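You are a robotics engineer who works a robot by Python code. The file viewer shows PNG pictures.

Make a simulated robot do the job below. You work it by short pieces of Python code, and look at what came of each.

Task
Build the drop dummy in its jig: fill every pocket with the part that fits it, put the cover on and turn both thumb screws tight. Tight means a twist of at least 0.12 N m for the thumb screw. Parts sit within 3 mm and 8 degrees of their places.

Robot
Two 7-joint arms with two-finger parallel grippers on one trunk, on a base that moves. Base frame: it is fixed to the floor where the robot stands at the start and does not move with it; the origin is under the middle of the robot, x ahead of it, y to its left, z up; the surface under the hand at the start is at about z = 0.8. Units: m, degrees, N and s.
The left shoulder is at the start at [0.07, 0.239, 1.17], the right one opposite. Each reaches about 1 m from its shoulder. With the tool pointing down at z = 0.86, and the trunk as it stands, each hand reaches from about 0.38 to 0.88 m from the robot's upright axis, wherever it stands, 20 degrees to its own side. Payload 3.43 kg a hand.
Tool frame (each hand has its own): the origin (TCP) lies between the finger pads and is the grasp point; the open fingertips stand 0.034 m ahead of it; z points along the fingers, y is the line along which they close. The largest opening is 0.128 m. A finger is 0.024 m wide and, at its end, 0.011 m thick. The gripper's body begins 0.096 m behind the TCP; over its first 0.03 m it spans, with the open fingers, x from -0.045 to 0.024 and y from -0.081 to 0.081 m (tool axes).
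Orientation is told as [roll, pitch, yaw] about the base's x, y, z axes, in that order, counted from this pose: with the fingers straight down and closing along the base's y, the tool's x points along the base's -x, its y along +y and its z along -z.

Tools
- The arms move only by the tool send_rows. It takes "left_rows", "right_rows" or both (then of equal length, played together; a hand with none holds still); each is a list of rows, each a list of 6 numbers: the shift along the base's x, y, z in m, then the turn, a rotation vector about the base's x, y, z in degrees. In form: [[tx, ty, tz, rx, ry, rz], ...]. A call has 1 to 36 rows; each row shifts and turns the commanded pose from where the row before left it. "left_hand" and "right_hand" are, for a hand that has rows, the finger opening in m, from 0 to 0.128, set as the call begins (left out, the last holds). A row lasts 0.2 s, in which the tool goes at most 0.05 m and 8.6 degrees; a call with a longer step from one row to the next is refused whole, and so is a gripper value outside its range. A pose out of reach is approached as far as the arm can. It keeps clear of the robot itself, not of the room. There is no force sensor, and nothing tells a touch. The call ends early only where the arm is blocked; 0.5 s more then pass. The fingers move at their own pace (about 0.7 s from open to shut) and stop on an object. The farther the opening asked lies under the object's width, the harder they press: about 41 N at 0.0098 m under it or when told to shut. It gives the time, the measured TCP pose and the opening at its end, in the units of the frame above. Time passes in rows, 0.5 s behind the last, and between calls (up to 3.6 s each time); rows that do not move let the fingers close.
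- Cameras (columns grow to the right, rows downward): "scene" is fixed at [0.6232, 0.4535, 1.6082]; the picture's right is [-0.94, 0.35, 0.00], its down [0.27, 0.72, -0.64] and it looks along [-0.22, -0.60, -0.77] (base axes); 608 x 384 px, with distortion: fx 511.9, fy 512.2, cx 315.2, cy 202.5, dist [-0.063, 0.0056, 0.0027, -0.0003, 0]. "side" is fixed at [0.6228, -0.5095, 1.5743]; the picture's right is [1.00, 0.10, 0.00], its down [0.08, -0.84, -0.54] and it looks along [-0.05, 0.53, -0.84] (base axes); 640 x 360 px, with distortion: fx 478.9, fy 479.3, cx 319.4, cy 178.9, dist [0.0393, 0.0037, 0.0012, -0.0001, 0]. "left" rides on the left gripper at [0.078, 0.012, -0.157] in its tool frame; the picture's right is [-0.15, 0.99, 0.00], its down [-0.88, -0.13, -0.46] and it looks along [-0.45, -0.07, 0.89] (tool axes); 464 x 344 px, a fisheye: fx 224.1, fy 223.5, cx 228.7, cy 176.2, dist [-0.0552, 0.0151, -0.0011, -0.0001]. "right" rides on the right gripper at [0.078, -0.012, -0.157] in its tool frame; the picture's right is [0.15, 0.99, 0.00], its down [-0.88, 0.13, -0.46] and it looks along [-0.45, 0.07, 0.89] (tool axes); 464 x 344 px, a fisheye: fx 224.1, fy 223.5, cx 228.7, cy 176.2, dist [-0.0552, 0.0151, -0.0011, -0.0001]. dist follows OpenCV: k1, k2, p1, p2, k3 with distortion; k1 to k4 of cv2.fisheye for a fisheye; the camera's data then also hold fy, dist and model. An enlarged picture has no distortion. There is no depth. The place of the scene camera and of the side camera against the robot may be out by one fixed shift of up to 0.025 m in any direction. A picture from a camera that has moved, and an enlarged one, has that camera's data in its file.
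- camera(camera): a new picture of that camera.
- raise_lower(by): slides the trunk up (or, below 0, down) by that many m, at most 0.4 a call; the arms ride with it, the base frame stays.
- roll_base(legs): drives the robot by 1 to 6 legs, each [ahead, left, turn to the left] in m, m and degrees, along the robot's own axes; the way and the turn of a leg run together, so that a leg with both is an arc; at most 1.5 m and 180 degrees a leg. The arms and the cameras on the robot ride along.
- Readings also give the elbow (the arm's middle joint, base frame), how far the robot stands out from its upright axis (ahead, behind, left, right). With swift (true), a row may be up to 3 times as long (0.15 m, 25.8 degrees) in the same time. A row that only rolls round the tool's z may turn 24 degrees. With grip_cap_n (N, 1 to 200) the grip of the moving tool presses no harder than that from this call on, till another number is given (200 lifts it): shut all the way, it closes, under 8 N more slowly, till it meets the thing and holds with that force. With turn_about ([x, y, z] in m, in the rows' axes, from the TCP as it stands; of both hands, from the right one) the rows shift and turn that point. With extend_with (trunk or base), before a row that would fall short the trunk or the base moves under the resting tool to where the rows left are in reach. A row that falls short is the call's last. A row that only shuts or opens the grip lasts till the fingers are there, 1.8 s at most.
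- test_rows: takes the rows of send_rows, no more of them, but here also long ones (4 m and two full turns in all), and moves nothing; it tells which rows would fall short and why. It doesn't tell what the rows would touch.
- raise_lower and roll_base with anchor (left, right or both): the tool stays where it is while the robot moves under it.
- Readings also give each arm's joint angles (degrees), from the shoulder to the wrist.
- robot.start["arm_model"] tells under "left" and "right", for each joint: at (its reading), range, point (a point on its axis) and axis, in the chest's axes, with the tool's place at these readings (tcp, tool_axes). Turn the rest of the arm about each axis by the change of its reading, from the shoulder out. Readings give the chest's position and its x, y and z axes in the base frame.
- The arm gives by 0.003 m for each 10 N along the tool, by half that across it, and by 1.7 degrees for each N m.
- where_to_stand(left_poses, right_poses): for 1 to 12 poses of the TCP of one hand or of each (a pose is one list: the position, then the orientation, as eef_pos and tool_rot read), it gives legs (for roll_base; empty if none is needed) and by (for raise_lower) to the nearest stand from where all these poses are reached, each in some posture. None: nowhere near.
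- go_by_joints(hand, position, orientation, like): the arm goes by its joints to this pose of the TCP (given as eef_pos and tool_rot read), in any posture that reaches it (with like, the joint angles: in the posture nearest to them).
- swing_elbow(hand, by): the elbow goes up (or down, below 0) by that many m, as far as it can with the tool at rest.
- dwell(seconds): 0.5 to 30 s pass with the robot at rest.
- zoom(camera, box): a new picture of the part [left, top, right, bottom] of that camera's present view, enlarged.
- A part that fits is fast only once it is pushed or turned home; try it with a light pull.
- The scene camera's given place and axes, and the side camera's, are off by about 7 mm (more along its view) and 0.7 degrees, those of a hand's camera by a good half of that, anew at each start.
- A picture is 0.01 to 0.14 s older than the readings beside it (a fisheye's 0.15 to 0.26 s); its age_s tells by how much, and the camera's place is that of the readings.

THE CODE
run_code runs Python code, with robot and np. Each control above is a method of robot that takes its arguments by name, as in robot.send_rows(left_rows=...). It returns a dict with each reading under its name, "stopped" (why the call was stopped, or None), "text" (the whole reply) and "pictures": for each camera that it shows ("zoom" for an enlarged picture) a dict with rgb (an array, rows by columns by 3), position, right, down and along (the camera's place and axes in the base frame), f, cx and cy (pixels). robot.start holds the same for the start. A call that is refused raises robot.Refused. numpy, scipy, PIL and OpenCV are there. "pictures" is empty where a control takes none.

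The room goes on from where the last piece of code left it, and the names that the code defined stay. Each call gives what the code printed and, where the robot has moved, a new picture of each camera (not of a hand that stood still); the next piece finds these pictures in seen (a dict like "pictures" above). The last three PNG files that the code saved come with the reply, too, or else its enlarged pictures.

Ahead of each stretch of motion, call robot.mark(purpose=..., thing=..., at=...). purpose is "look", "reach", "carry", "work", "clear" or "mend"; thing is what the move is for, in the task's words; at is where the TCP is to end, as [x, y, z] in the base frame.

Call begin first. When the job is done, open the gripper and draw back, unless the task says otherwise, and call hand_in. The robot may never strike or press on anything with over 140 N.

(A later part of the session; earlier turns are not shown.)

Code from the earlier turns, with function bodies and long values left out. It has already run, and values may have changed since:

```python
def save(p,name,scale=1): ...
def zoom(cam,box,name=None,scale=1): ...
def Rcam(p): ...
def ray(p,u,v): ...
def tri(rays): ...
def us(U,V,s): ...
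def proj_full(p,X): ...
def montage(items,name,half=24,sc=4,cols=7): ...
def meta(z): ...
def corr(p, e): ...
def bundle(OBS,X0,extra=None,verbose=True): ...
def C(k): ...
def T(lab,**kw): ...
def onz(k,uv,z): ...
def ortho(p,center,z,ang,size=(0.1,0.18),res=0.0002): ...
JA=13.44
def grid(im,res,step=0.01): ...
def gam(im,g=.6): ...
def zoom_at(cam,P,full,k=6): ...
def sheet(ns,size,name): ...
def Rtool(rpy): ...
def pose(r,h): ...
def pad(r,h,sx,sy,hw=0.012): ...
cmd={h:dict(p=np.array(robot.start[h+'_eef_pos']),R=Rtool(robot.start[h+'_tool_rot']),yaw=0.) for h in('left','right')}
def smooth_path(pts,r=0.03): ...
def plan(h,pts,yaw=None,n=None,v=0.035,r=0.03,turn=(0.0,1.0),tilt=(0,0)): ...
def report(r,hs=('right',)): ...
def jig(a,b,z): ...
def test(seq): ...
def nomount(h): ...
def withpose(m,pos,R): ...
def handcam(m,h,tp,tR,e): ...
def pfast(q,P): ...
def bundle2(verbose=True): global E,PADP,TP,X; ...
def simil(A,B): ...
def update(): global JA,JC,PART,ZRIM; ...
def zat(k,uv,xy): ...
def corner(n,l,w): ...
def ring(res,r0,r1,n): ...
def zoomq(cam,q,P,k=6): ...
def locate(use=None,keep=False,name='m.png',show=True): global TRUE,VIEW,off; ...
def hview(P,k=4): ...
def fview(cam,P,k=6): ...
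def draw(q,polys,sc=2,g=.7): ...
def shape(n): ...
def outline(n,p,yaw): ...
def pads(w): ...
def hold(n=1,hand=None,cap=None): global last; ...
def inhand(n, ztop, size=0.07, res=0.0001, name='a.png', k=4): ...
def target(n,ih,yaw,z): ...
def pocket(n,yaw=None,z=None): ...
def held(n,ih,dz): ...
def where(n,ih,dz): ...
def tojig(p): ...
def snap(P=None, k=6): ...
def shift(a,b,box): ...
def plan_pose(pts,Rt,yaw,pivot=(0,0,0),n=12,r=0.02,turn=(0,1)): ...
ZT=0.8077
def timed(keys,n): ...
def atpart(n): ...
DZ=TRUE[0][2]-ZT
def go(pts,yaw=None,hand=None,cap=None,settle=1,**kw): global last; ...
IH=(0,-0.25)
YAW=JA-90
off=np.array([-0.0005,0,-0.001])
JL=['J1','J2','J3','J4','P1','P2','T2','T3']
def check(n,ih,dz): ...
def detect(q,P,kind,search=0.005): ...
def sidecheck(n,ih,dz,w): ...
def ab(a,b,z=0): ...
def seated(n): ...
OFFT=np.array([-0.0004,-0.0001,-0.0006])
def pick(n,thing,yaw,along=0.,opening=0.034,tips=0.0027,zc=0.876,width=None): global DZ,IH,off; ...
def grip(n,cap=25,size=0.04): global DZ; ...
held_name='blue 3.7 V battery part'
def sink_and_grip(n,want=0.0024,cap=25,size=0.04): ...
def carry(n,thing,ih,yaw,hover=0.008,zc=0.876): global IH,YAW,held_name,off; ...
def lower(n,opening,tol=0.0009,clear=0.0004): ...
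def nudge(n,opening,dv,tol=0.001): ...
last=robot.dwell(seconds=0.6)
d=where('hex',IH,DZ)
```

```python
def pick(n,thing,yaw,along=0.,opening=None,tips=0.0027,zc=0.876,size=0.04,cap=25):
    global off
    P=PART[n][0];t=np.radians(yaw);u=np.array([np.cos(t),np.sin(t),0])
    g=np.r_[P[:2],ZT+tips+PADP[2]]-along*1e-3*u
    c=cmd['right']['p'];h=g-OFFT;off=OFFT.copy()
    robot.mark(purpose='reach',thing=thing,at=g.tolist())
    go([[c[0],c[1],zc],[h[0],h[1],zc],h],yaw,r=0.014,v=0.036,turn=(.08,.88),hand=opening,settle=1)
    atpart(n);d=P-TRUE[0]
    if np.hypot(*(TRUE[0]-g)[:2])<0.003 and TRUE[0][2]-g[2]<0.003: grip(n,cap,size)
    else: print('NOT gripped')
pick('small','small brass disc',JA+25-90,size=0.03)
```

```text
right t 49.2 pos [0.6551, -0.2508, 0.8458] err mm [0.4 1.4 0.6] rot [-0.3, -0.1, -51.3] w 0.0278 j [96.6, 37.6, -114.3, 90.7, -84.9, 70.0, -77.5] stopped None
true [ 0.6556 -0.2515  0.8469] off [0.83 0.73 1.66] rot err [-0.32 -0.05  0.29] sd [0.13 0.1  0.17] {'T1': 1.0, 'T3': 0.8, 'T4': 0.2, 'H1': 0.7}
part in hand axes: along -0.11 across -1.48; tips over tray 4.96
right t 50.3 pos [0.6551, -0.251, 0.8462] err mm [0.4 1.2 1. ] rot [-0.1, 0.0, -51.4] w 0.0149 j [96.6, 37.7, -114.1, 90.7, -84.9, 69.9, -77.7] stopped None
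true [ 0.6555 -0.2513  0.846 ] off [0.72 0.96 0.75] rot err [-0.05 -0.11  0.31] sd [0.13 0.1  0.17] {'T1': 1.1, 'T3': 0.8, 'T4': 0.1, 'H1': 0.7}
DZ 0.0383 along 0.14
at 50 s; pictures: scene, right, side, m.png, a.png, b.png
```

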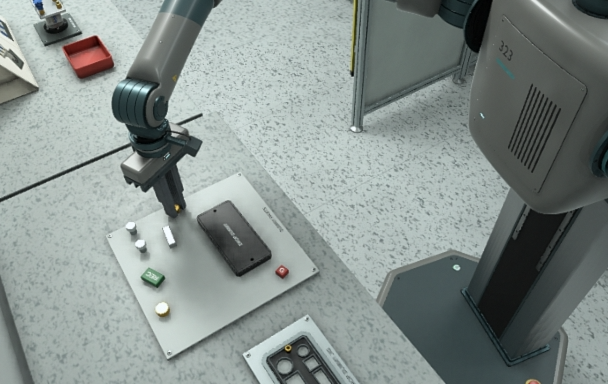

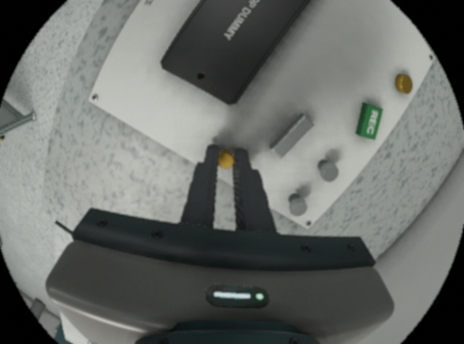

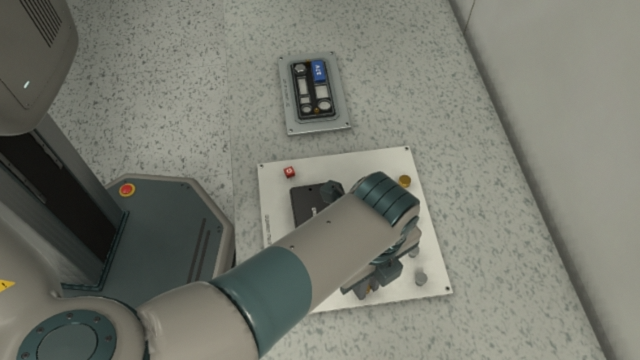

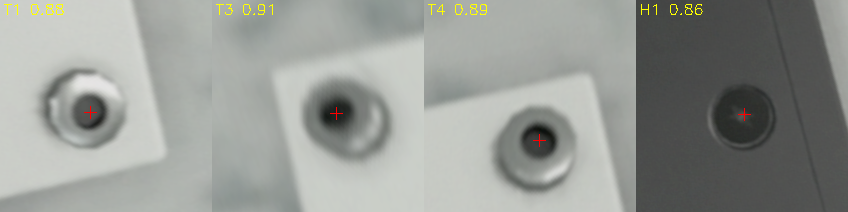

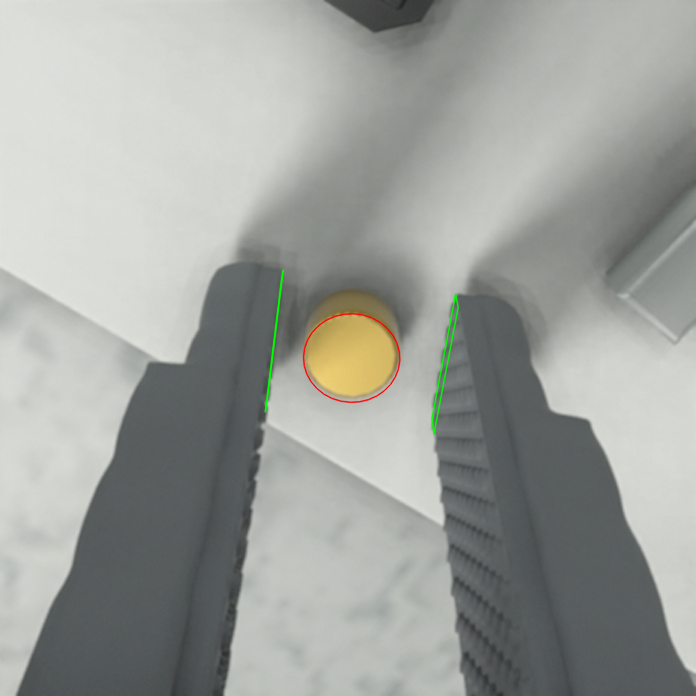

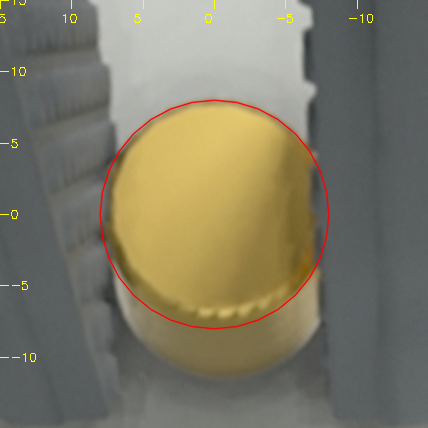

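```python
OFFJ=np.array([0.0001,0.0002,0.0002]);OFFT=np.array([0.0,0.0005,0.0])
def carry(n,thing,ih,yaw,tips=0.0085,zc=0.876):
    global off,IH,YAW,held_name
    IH=ih;YAW=yaw;held_name=thing;off=OFFJ.copy()
    tg=target(n,IH,YAW,ZRIM+PADP[2]+tips);c=cmd['right']['p'];h=tg-off
    robot.mark(purpose='carry',thing=thing,at=target(n,IH,YAW,ZRIM+PADP[2]+.0005).tolist())
    go([[c[0],c[1],zc],[h[0],h[1],zc],h],YAW,r=0.014,v=0.032,turn=(.06,.9),settle=3)
    locate(JL);d=check(n,IH,DZ);sidecheck(n,IH,DZ,0);return d
d=carry('small','small brass disc',(0.1,-0.15),JA+25-90)
```

```text
right t 54.8 pos [0.5186, 0.1175, 0.8604] err mm [-1.1  1.9 -0. ] rot [0.2, 0.0, -51.5] w 0.0149 j [97.0, -0.5, -109.4, 94.2, -84.3, 70.0, -36.1] stopped None
true [0.52   0.1167 0.8599] off [ 0.27  1.12 -0.52] rot err [ 0.07 -0.03  0.23] sd [0.18 0.19 0.18] {'J1': 0.2, 'J2': 0.9, 'J3': 0.5, 'P2': 1.7, 'T2': 0.2}
part bottom vs pocket: a 0.41 b 0.90 z 3.73 mm; xy [0.19 0.97] yaw -51.42
at 55 s; pictures: scene, right, side, m.png, a.png, b.png
```

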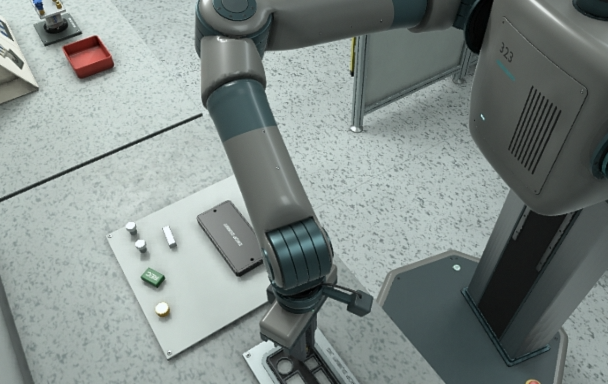

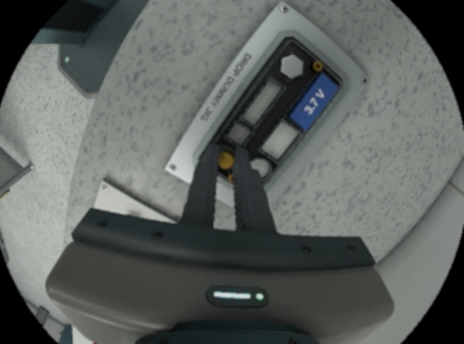

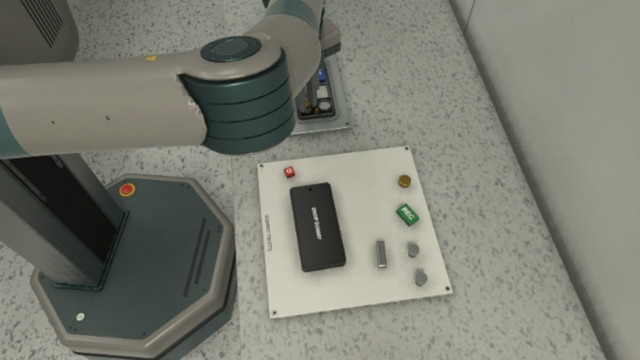

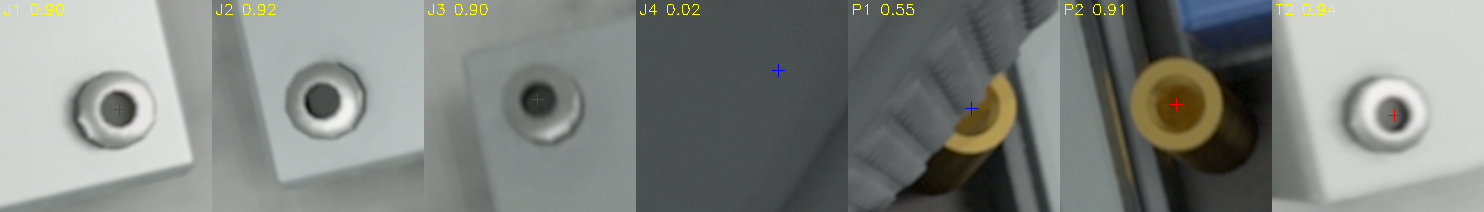

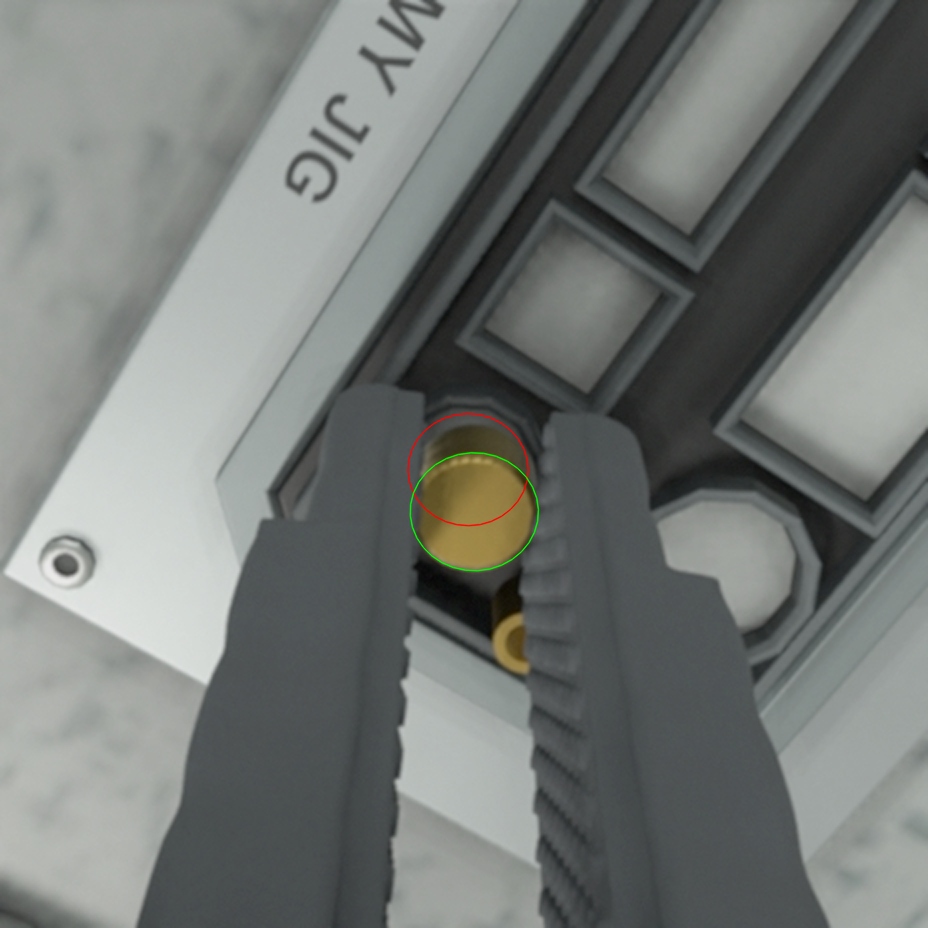

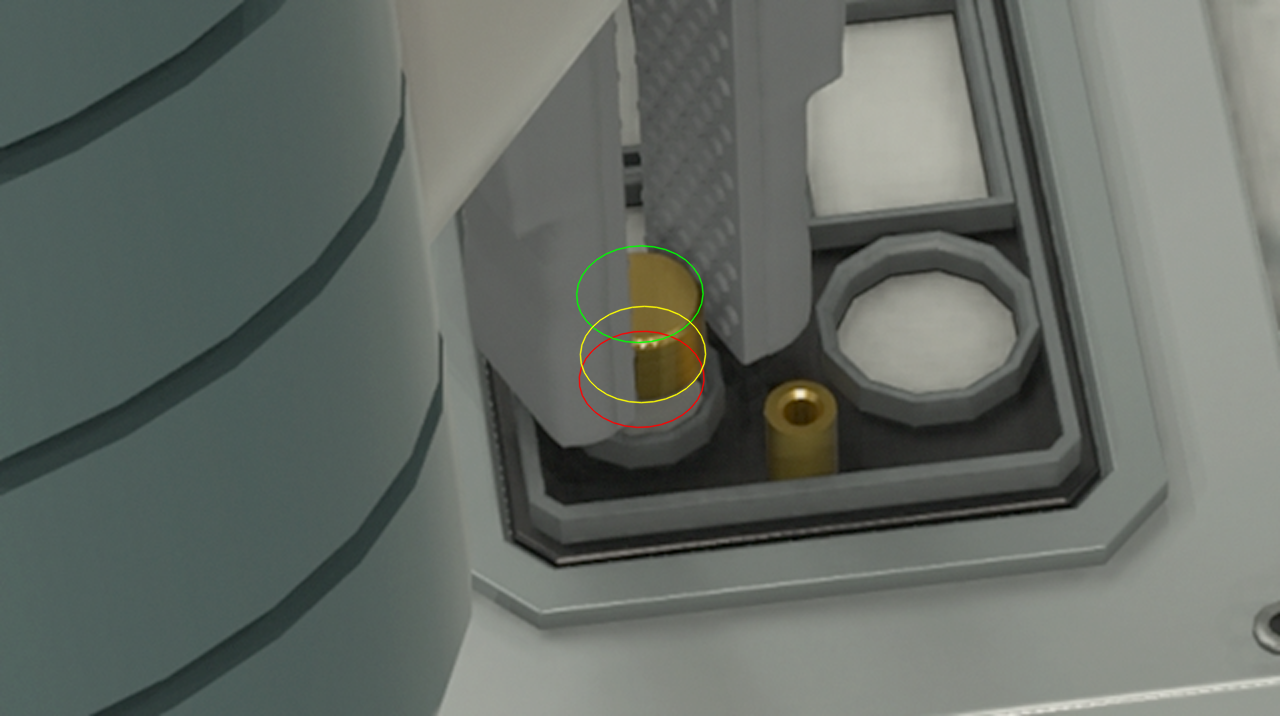

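```python
def lower(n,opening,tol=0.001,clear=0.0007,gain=0.75):
    d=where(n,IH,DZ);c=cmd['right']['p']
    zb=max(-(DZ-PADP[2])+clear,-0.005);dv=np.r_[-d[:2]*gain,zb-d[2]]
    go([c+[dv[0],dv[1],dv[2]*.25],c+dv],n=3,r=0.002,settle=3)
    locate(JL,show=False);d=where(n,IH,DZ)
    if np.hypot(*d[:2])<tol and d[2]<max(zb+0.0015,-0.0008):
        robot.mark(purpose='clear',thing=held_name,at=(TRUE[0]+[0,0,0.023]).tolist())
        hold(1,hand=opening);locate(JL,show=False);seated(n);print('released')
    else:
        check(n,IH,DZ);sidecheck(n,IH,DZ,0);print('NOT released')
lower('small',0.023)
```

```text
part bottom vs pocket: a 0.41 b 0.90 z 3.73 mm; xy [0.19 0.97] yaw -51.42
right t 56.1 pos [0.5196, 0.1166, 0.8527] err mm [-0.   1.8 -0.7] rot [0.2, 0.0, -51.5] w 0.0149 j [96.5, -0.5, -109.8, 94.1, -84.9, 69.7, -36.0] stopped None
true [0.52   0.116  0.8534] off [0.39 1.13 0.04] rot err [-0.01 -0.06  0.23] sd [0.16 0.18 0.18] {'J1': 0.4, 'J2': 0.7, 'J3': 0.6, 'P2': 1.7, 'T2': 0.4}
part bottom vs pocket: a 0.23 b 0.15 z -2.79 mm; xy [0.19 0.2 ] yaw -51.42
right t 56.7 pos [0.5201, 0.1166, 0.8541] err mm [0.5 1.8 0.7] rot [0.1, 0.0, -51.5] w 0.0225 j [96.5, -0.5, -109.8, 93.9, -84.8, 69.8, -36.2] stopped None
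true [0.5208 0.116  0.8534] off [1.19 1.18 0.04] rot err [-0.08  0.07  0.25] sd [0.15 0.14 0.16] {'J1': 0.7, 'J2': 0.9, 'J3': 0.7, 'P1': 0.9, 'P2': 1.6, 'T2': 0.3}
released
at 57 s; pictures: scene, right, side, a.png, b.png
```

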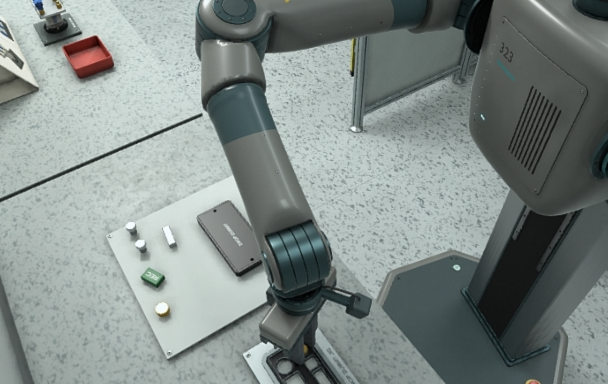

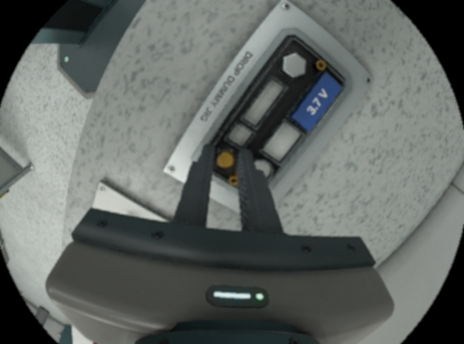

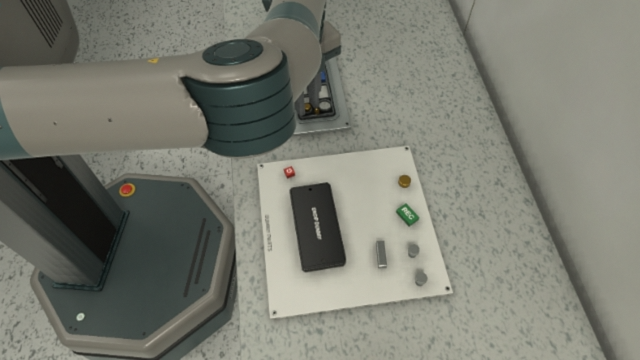

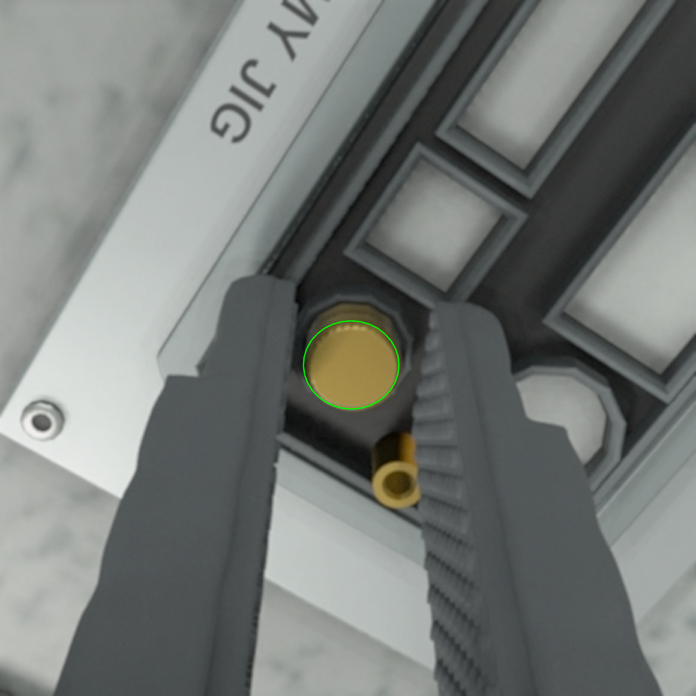

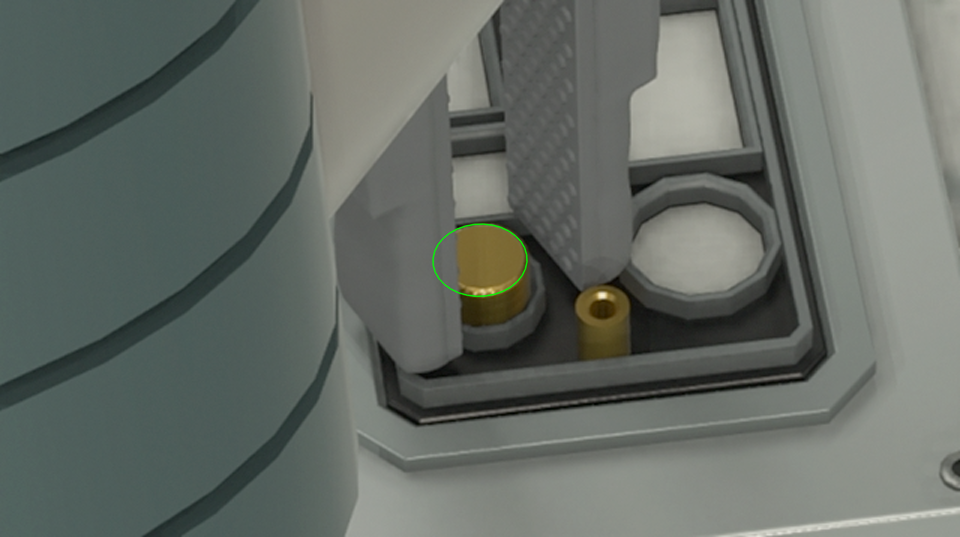

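```python
OFFT=np.array([0.0003,0.0007,0.0002]);OFFJ=np.array([0.0003,0.0007,0.0])
pick('big','large brass disc',JA-30-90,opening=0.035,size=0.036)
```

```text
right t 59.7 pos [0.719, -0.0409, 0.8453] err mm [-0.2 -0.   0.9] rot [0.0, -0.4, -106.4] w 0.0347 j [93.3, 9.5, -112.2, 65.6, -77.9, 71.9, -20.1] stopped None
true [ 0.7191 -0.0401  0.8454] off [-0.1   0.77  1.01] rot err [-0.09  0.22  0.28] sd [0.16 0.18 0.98] {'J1': 1.0, 'J4': 0.4, 'P1': 0.8, 'T2': 0.2, 'T3': 0.1}
part in hand axes: along -0.05 across 0.40; tips over tray 3.51
right t 61.3 pos [0.7188, -0.041, 0.8452] err mm [-0.4 -0.1  0.8] rot [0.0, 0.0, -106.4] w 0.0211 j [93.3, 9.8, -112.1, 65.9, -77.9, 71.6, -20.1] stopped None
true [ 0.7193 -0.0411  0.845 ] off [ 0.07 -0.21  0.53] rot err [ 0.15 -0.08  0.32] sd [0.16 0.18 0.97] {'J1': 0.6, 'J4': 0.5, 'P1': 1.0, 'T2': 0.2, 'T3': 0.1}
DZ 0.0373 along -0.93
at 61 s; pictures: scene, right, side, m.png, a.png, b.png
```

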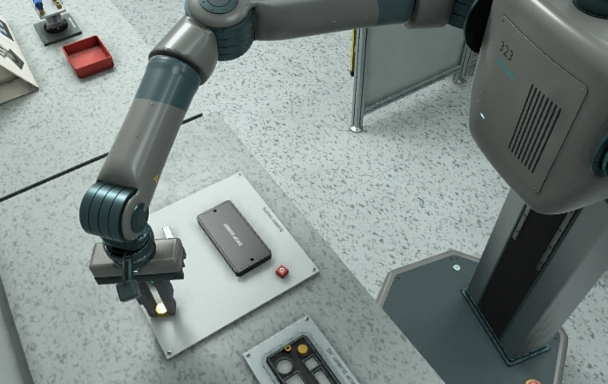

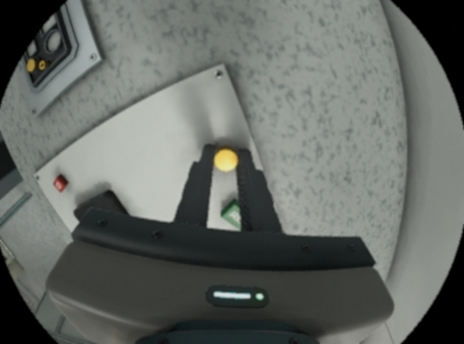

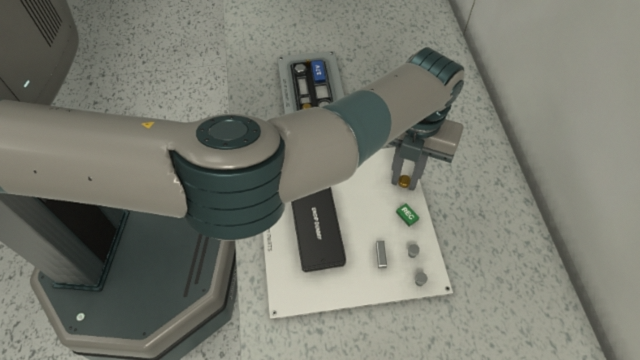

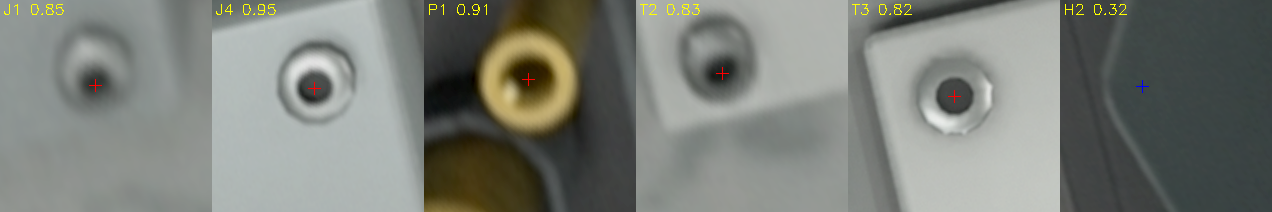

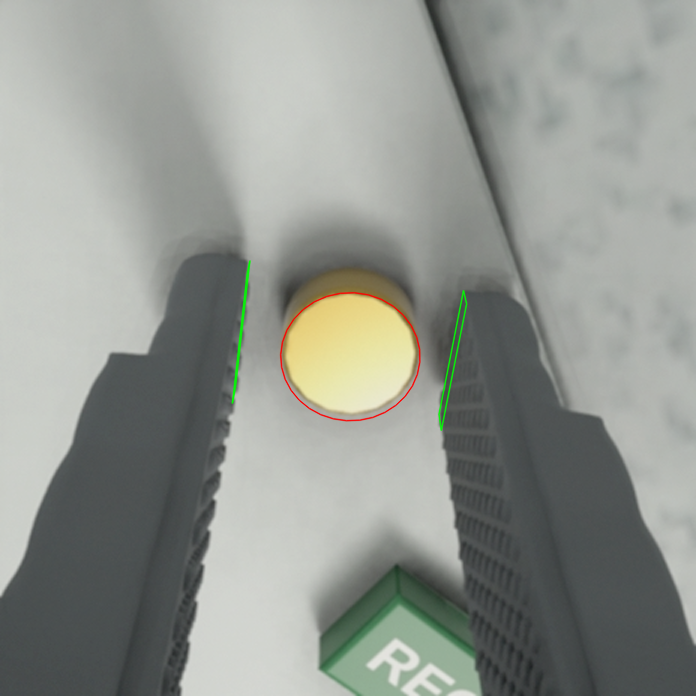

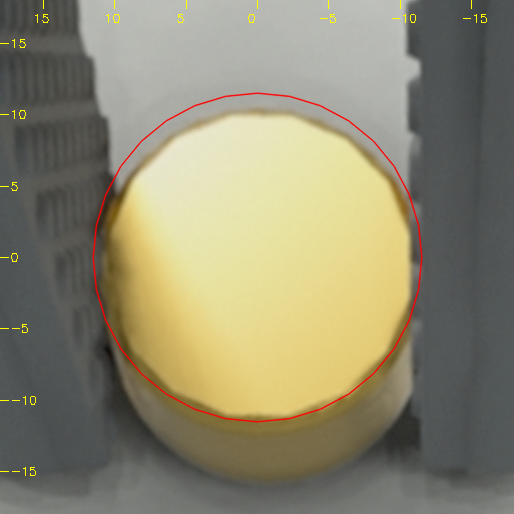

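```python
d=carry('big','large brass disc',(-0.9,-0.2),JA-30-90)
```

```text
right t 64.3 pos [0.5558, 0.1289, 0.8597] err mm [ 0.6  1.3 -0.9] rot [0.0, 0.0, -106.4] w 0.0211 j [98.1, -3.2, -112.0, 85.6, -79.7, 68.3, 11.6] stopped None
true [0.5563 0.1294 0.8599] off [ 1.03  1.77 -0.77] rot err [-0.21  0.06  0.29] sd [0.17 0.29 0.18] {'J2': 0.6, 'J4': 0.0, 'P2': 0.5, 'T3': 0.1}
part bottom vs pocket: a 0.88 b 0.75 z 4.69 mm; xy [0.69 0.93] yaw -106.36
at 64 s; pictures: scene, right, side, m.png, a.png, b.png
```

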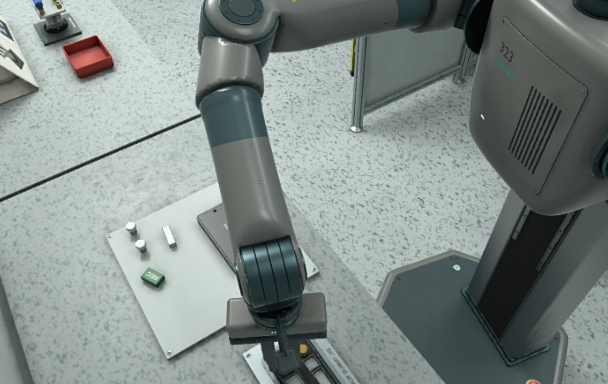

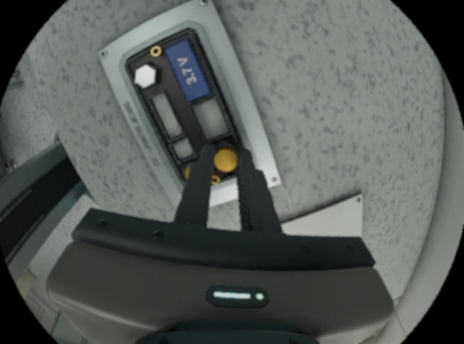

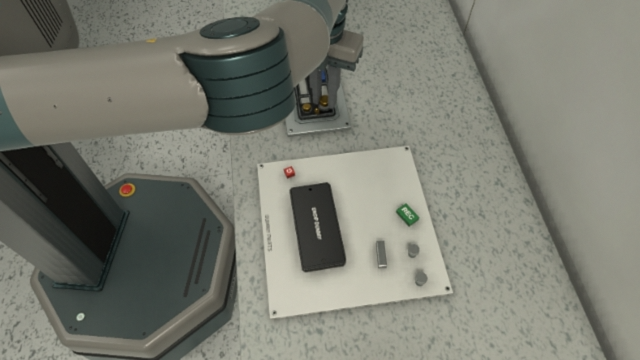

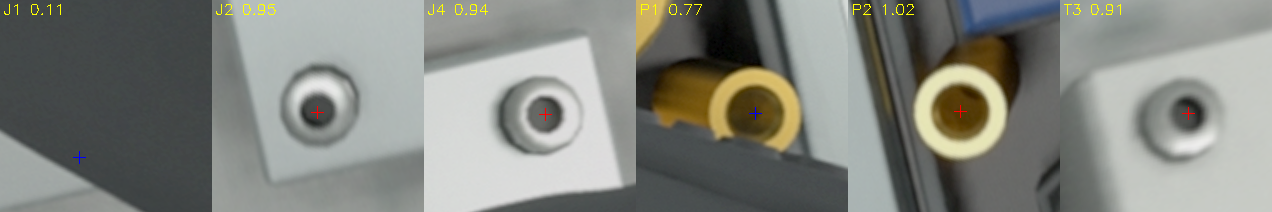

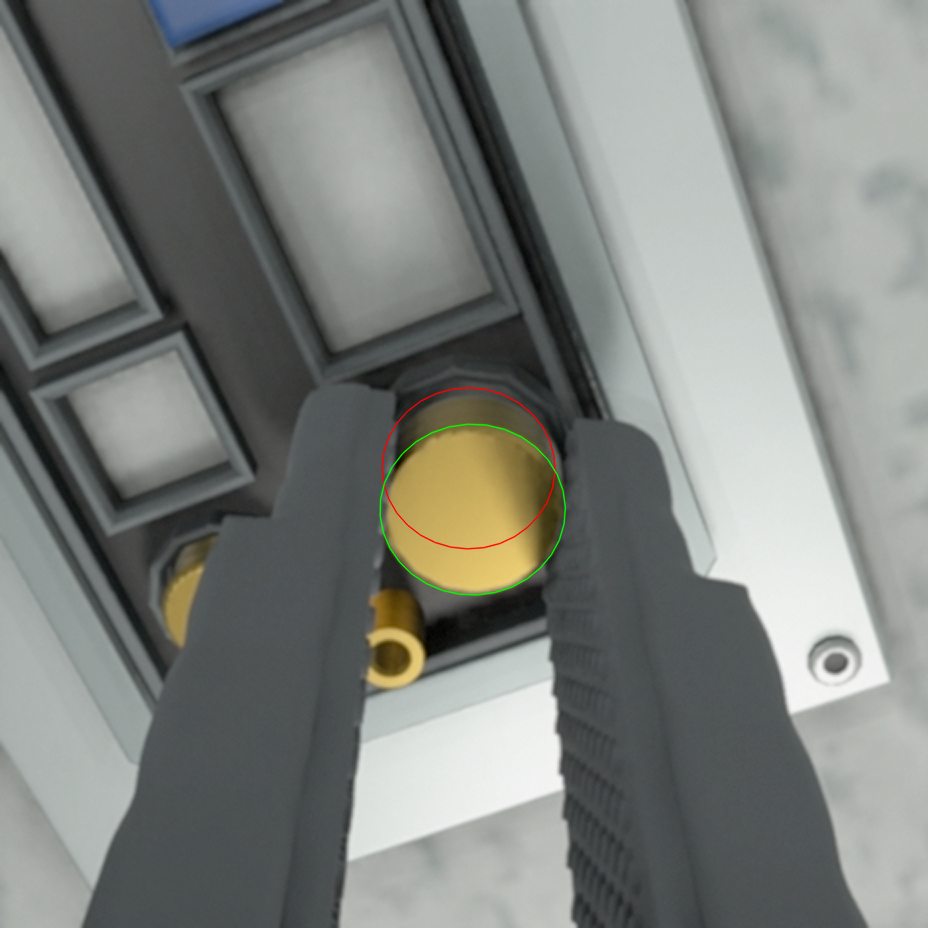

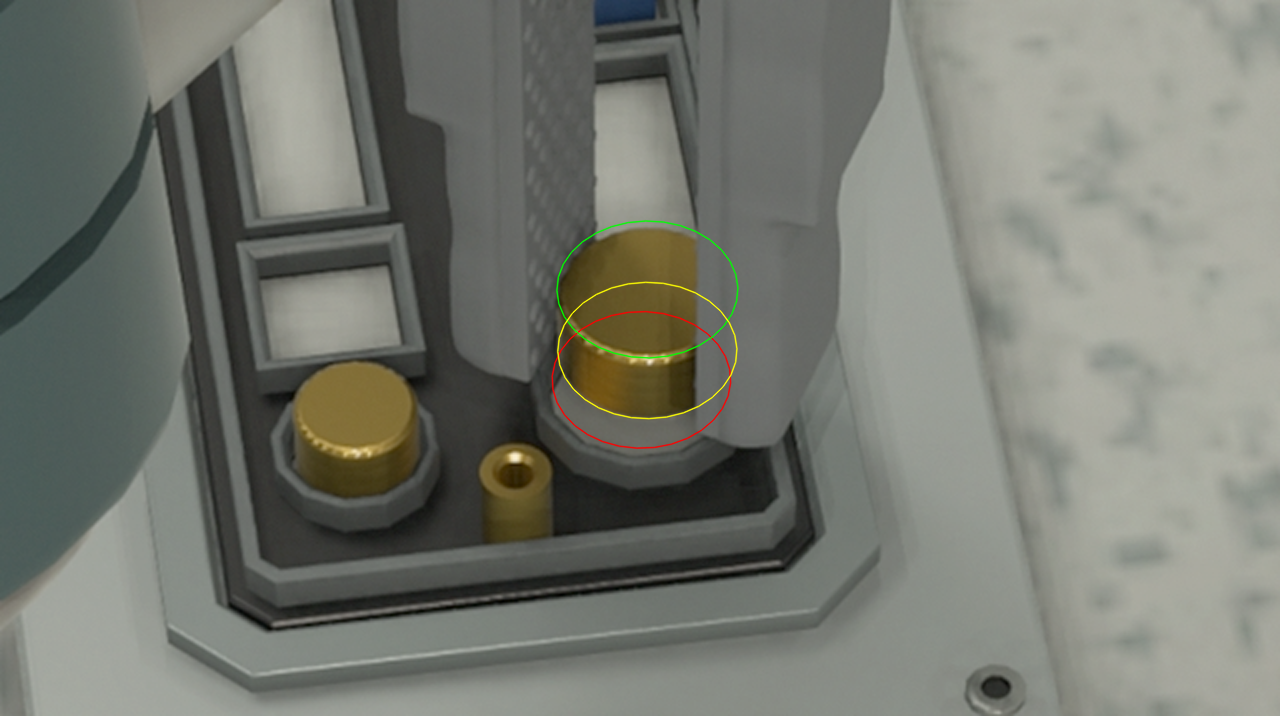

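```python
lower('big',0.029)
```

```text
part bottom vs pocket: a 0.88 b 0.75 z 4.69 mm; xy [0.69 0.93] yaw -106.36
right t 65.6 pos [0.5543, 0.1279, 0.853] err mm [-0.4  1.  -0.6] rot [-0.1, 0.2, -106.3] w 0.0211 j [97.6, -3.1, -112.4, 85.7, -80.2, 67.8, 11.8] stopped None
true [0.5552 0.1284 0.853 ] off [ 0.47  1.48 -0.57] rot err [-0.15 -0.11  0.38] sd [0.12 0.24 0.16] {'J2': 0.4, 'J4': 0.9, 'P1': 0.4, 'P2': 0.5, 'T3': 0.5}
part bottom vs pocket: a -0.28 b 0.05 z -2.13 mm; xy [-0.28 -0.02] yaw -106.27
right t 66.2 pos [0.5552, 0.128, 0.8528] err mm [ 0.5  1.1 -0.8] rot [-0.1, 0.0, -106.4] w 0.0293 j [97.5, -3.1, -112.4, 85.5, -80.2, 67.9, 11.6] stopped None
true [0.5563 0.1269 0.8527] off [ 1.53  0.03 -0.9 ] rot err [ 0.49 -0.21  0.28] sd [0.13 0.27 0.17] {'J2': 0.4, 'J4': 0.9, 'P1': 0.9, 'P2': 0.5, 'T3': 0.4}
released
at 66 s; pictures: scene, right, side, a.png, b.png
```

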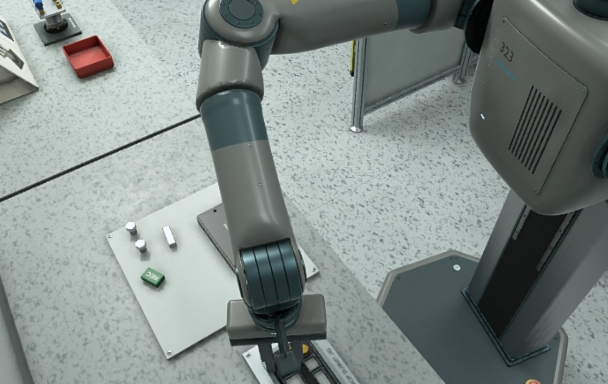

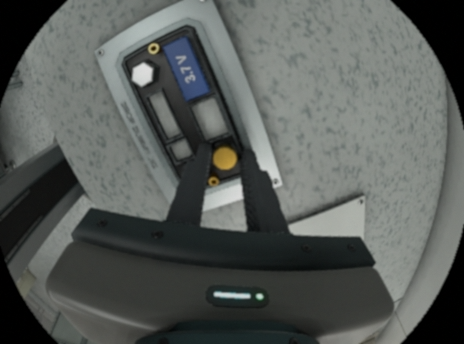

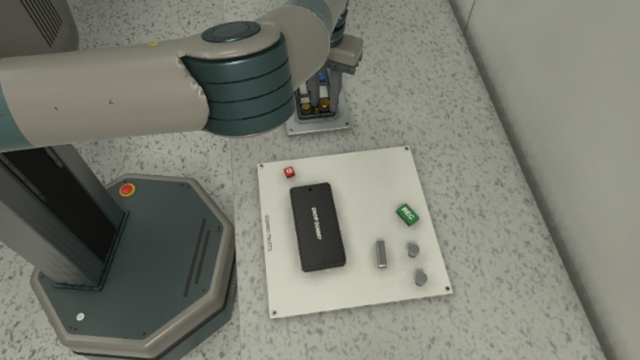

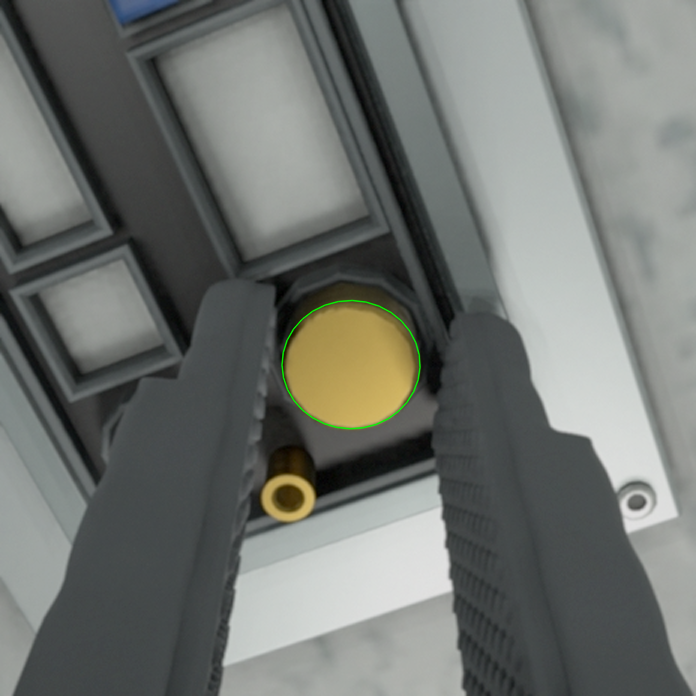

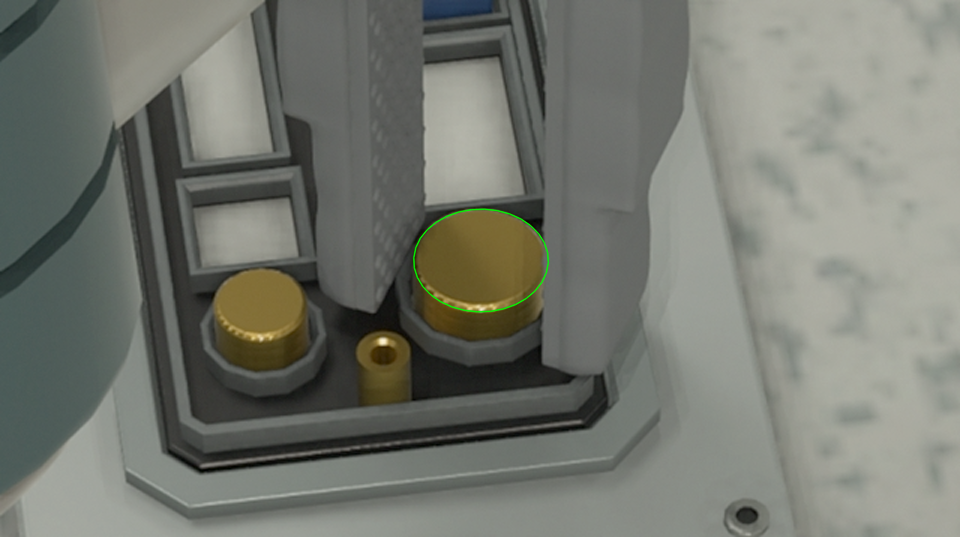

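```python
OFFJ=np.array([0.0005,0.0008,-0.0003])
pick('green','green REC part',PART['green'][1],opening=0.034,size=0.048)
```

```text
right t 69.4 pos [0.7261, -0.1087, 0.8448] err mm [1.9 1.9 0.4] rot [0.0, 0.0, -48.6] w 0.0343 j [92.3, 17.4, -109.2, 69.2, -81.2, 73.3, -81.3] stopped None
true [ 0.7251 -0.1091  0.8462] off [0.87 1.52 1.75] rot err [ 0.18 -0.13  0.  ] sd [0.25 0.41 0.51] {'T1': 0.5, 'T3': 0.1, 'H1': 0.3}
part in hand axes: along 0.23 across -0.97; tips over tray 4.25
right t 70.1 pos [0.7244, -0.1081, 0.8446] err mm [0.2 2.5 0.2] rot [-0.2, 0.0, -48.6] w 0.0223 j [92.3, 17.3, -109.2, 69.1, -81.1, 73.4, -81.3] stopped None
true [ 0.7248 -0.1081  0.8452] off [0.56 2.53 0.75] rot err [ 0.06  0.03 -0.03] sd [0.23 0.2  0.38] {'T1': 1.1, 'T3': 0.3, 'H1': 0.3, 'H2': 0.6}
DZ 0.0375 along 1.20
at 70 s; pictures: scene, right, side, m.png, a.png, b.png
```

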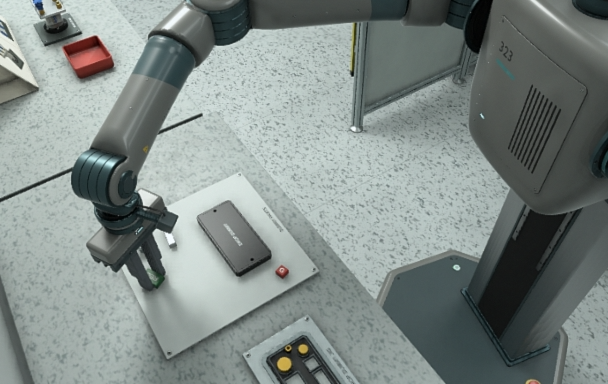

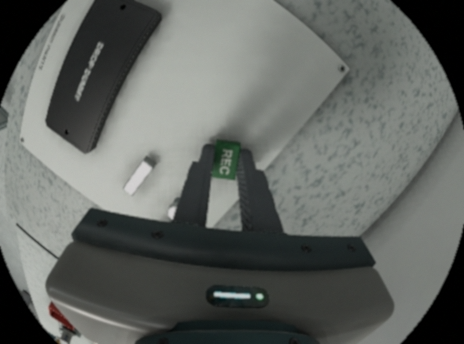

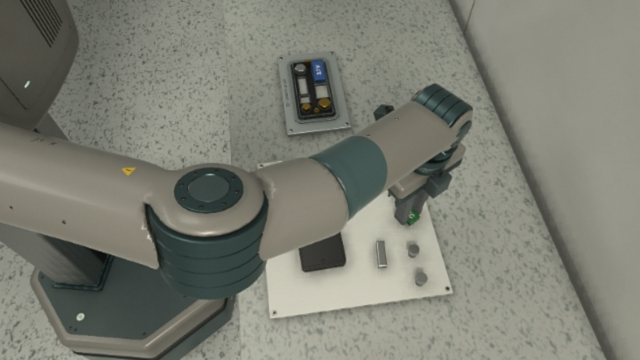

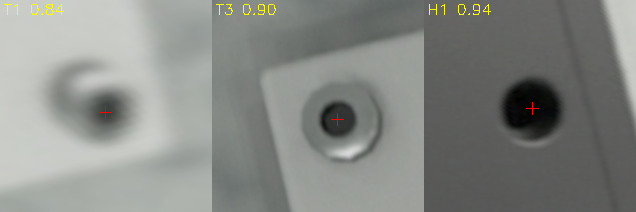

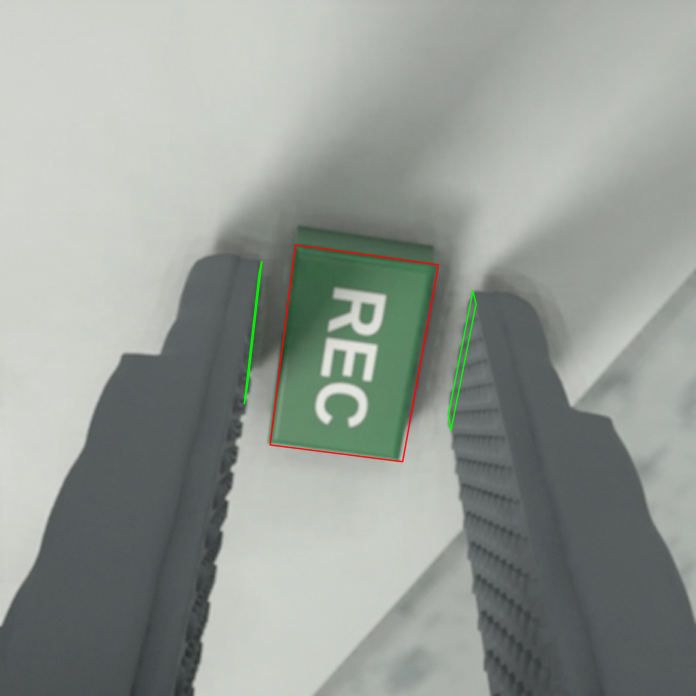

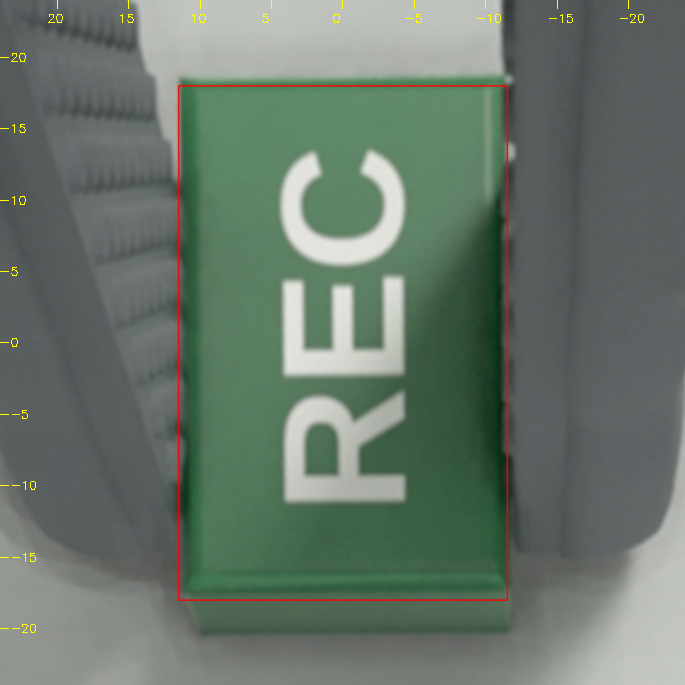

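```python
d=carry('green','green REC part',(0.6,-0.1),JA-90)
```

```text
right t 74.0 pos [0.5454, 0.1668, 0.8619] err mm [-0.9  0.8  1. ] rot [0.1, 0.1, -76.6] w 0.0219 j [96.8, -7.5, -109.7, 81.7, -80.0, 70.6, -17.2] stopped None
true [0.546  0.1666 0.8611] off [-0.28  0.59  0.13] rot err [0.16 0.13 0.18] sd [0.22 0.14 0.28] {'J1': 0.4, 'J2': 0.7, 'J3': 0.3, 'P2': 0.4}
part bottom vs pocket: a -0.87 b 0.10 z 5.68 mm; xy [-0.87 -0.1 ] yaw -76.48
at 74 s; pictures: scene, right, side, m.png, a.png, b.png
```

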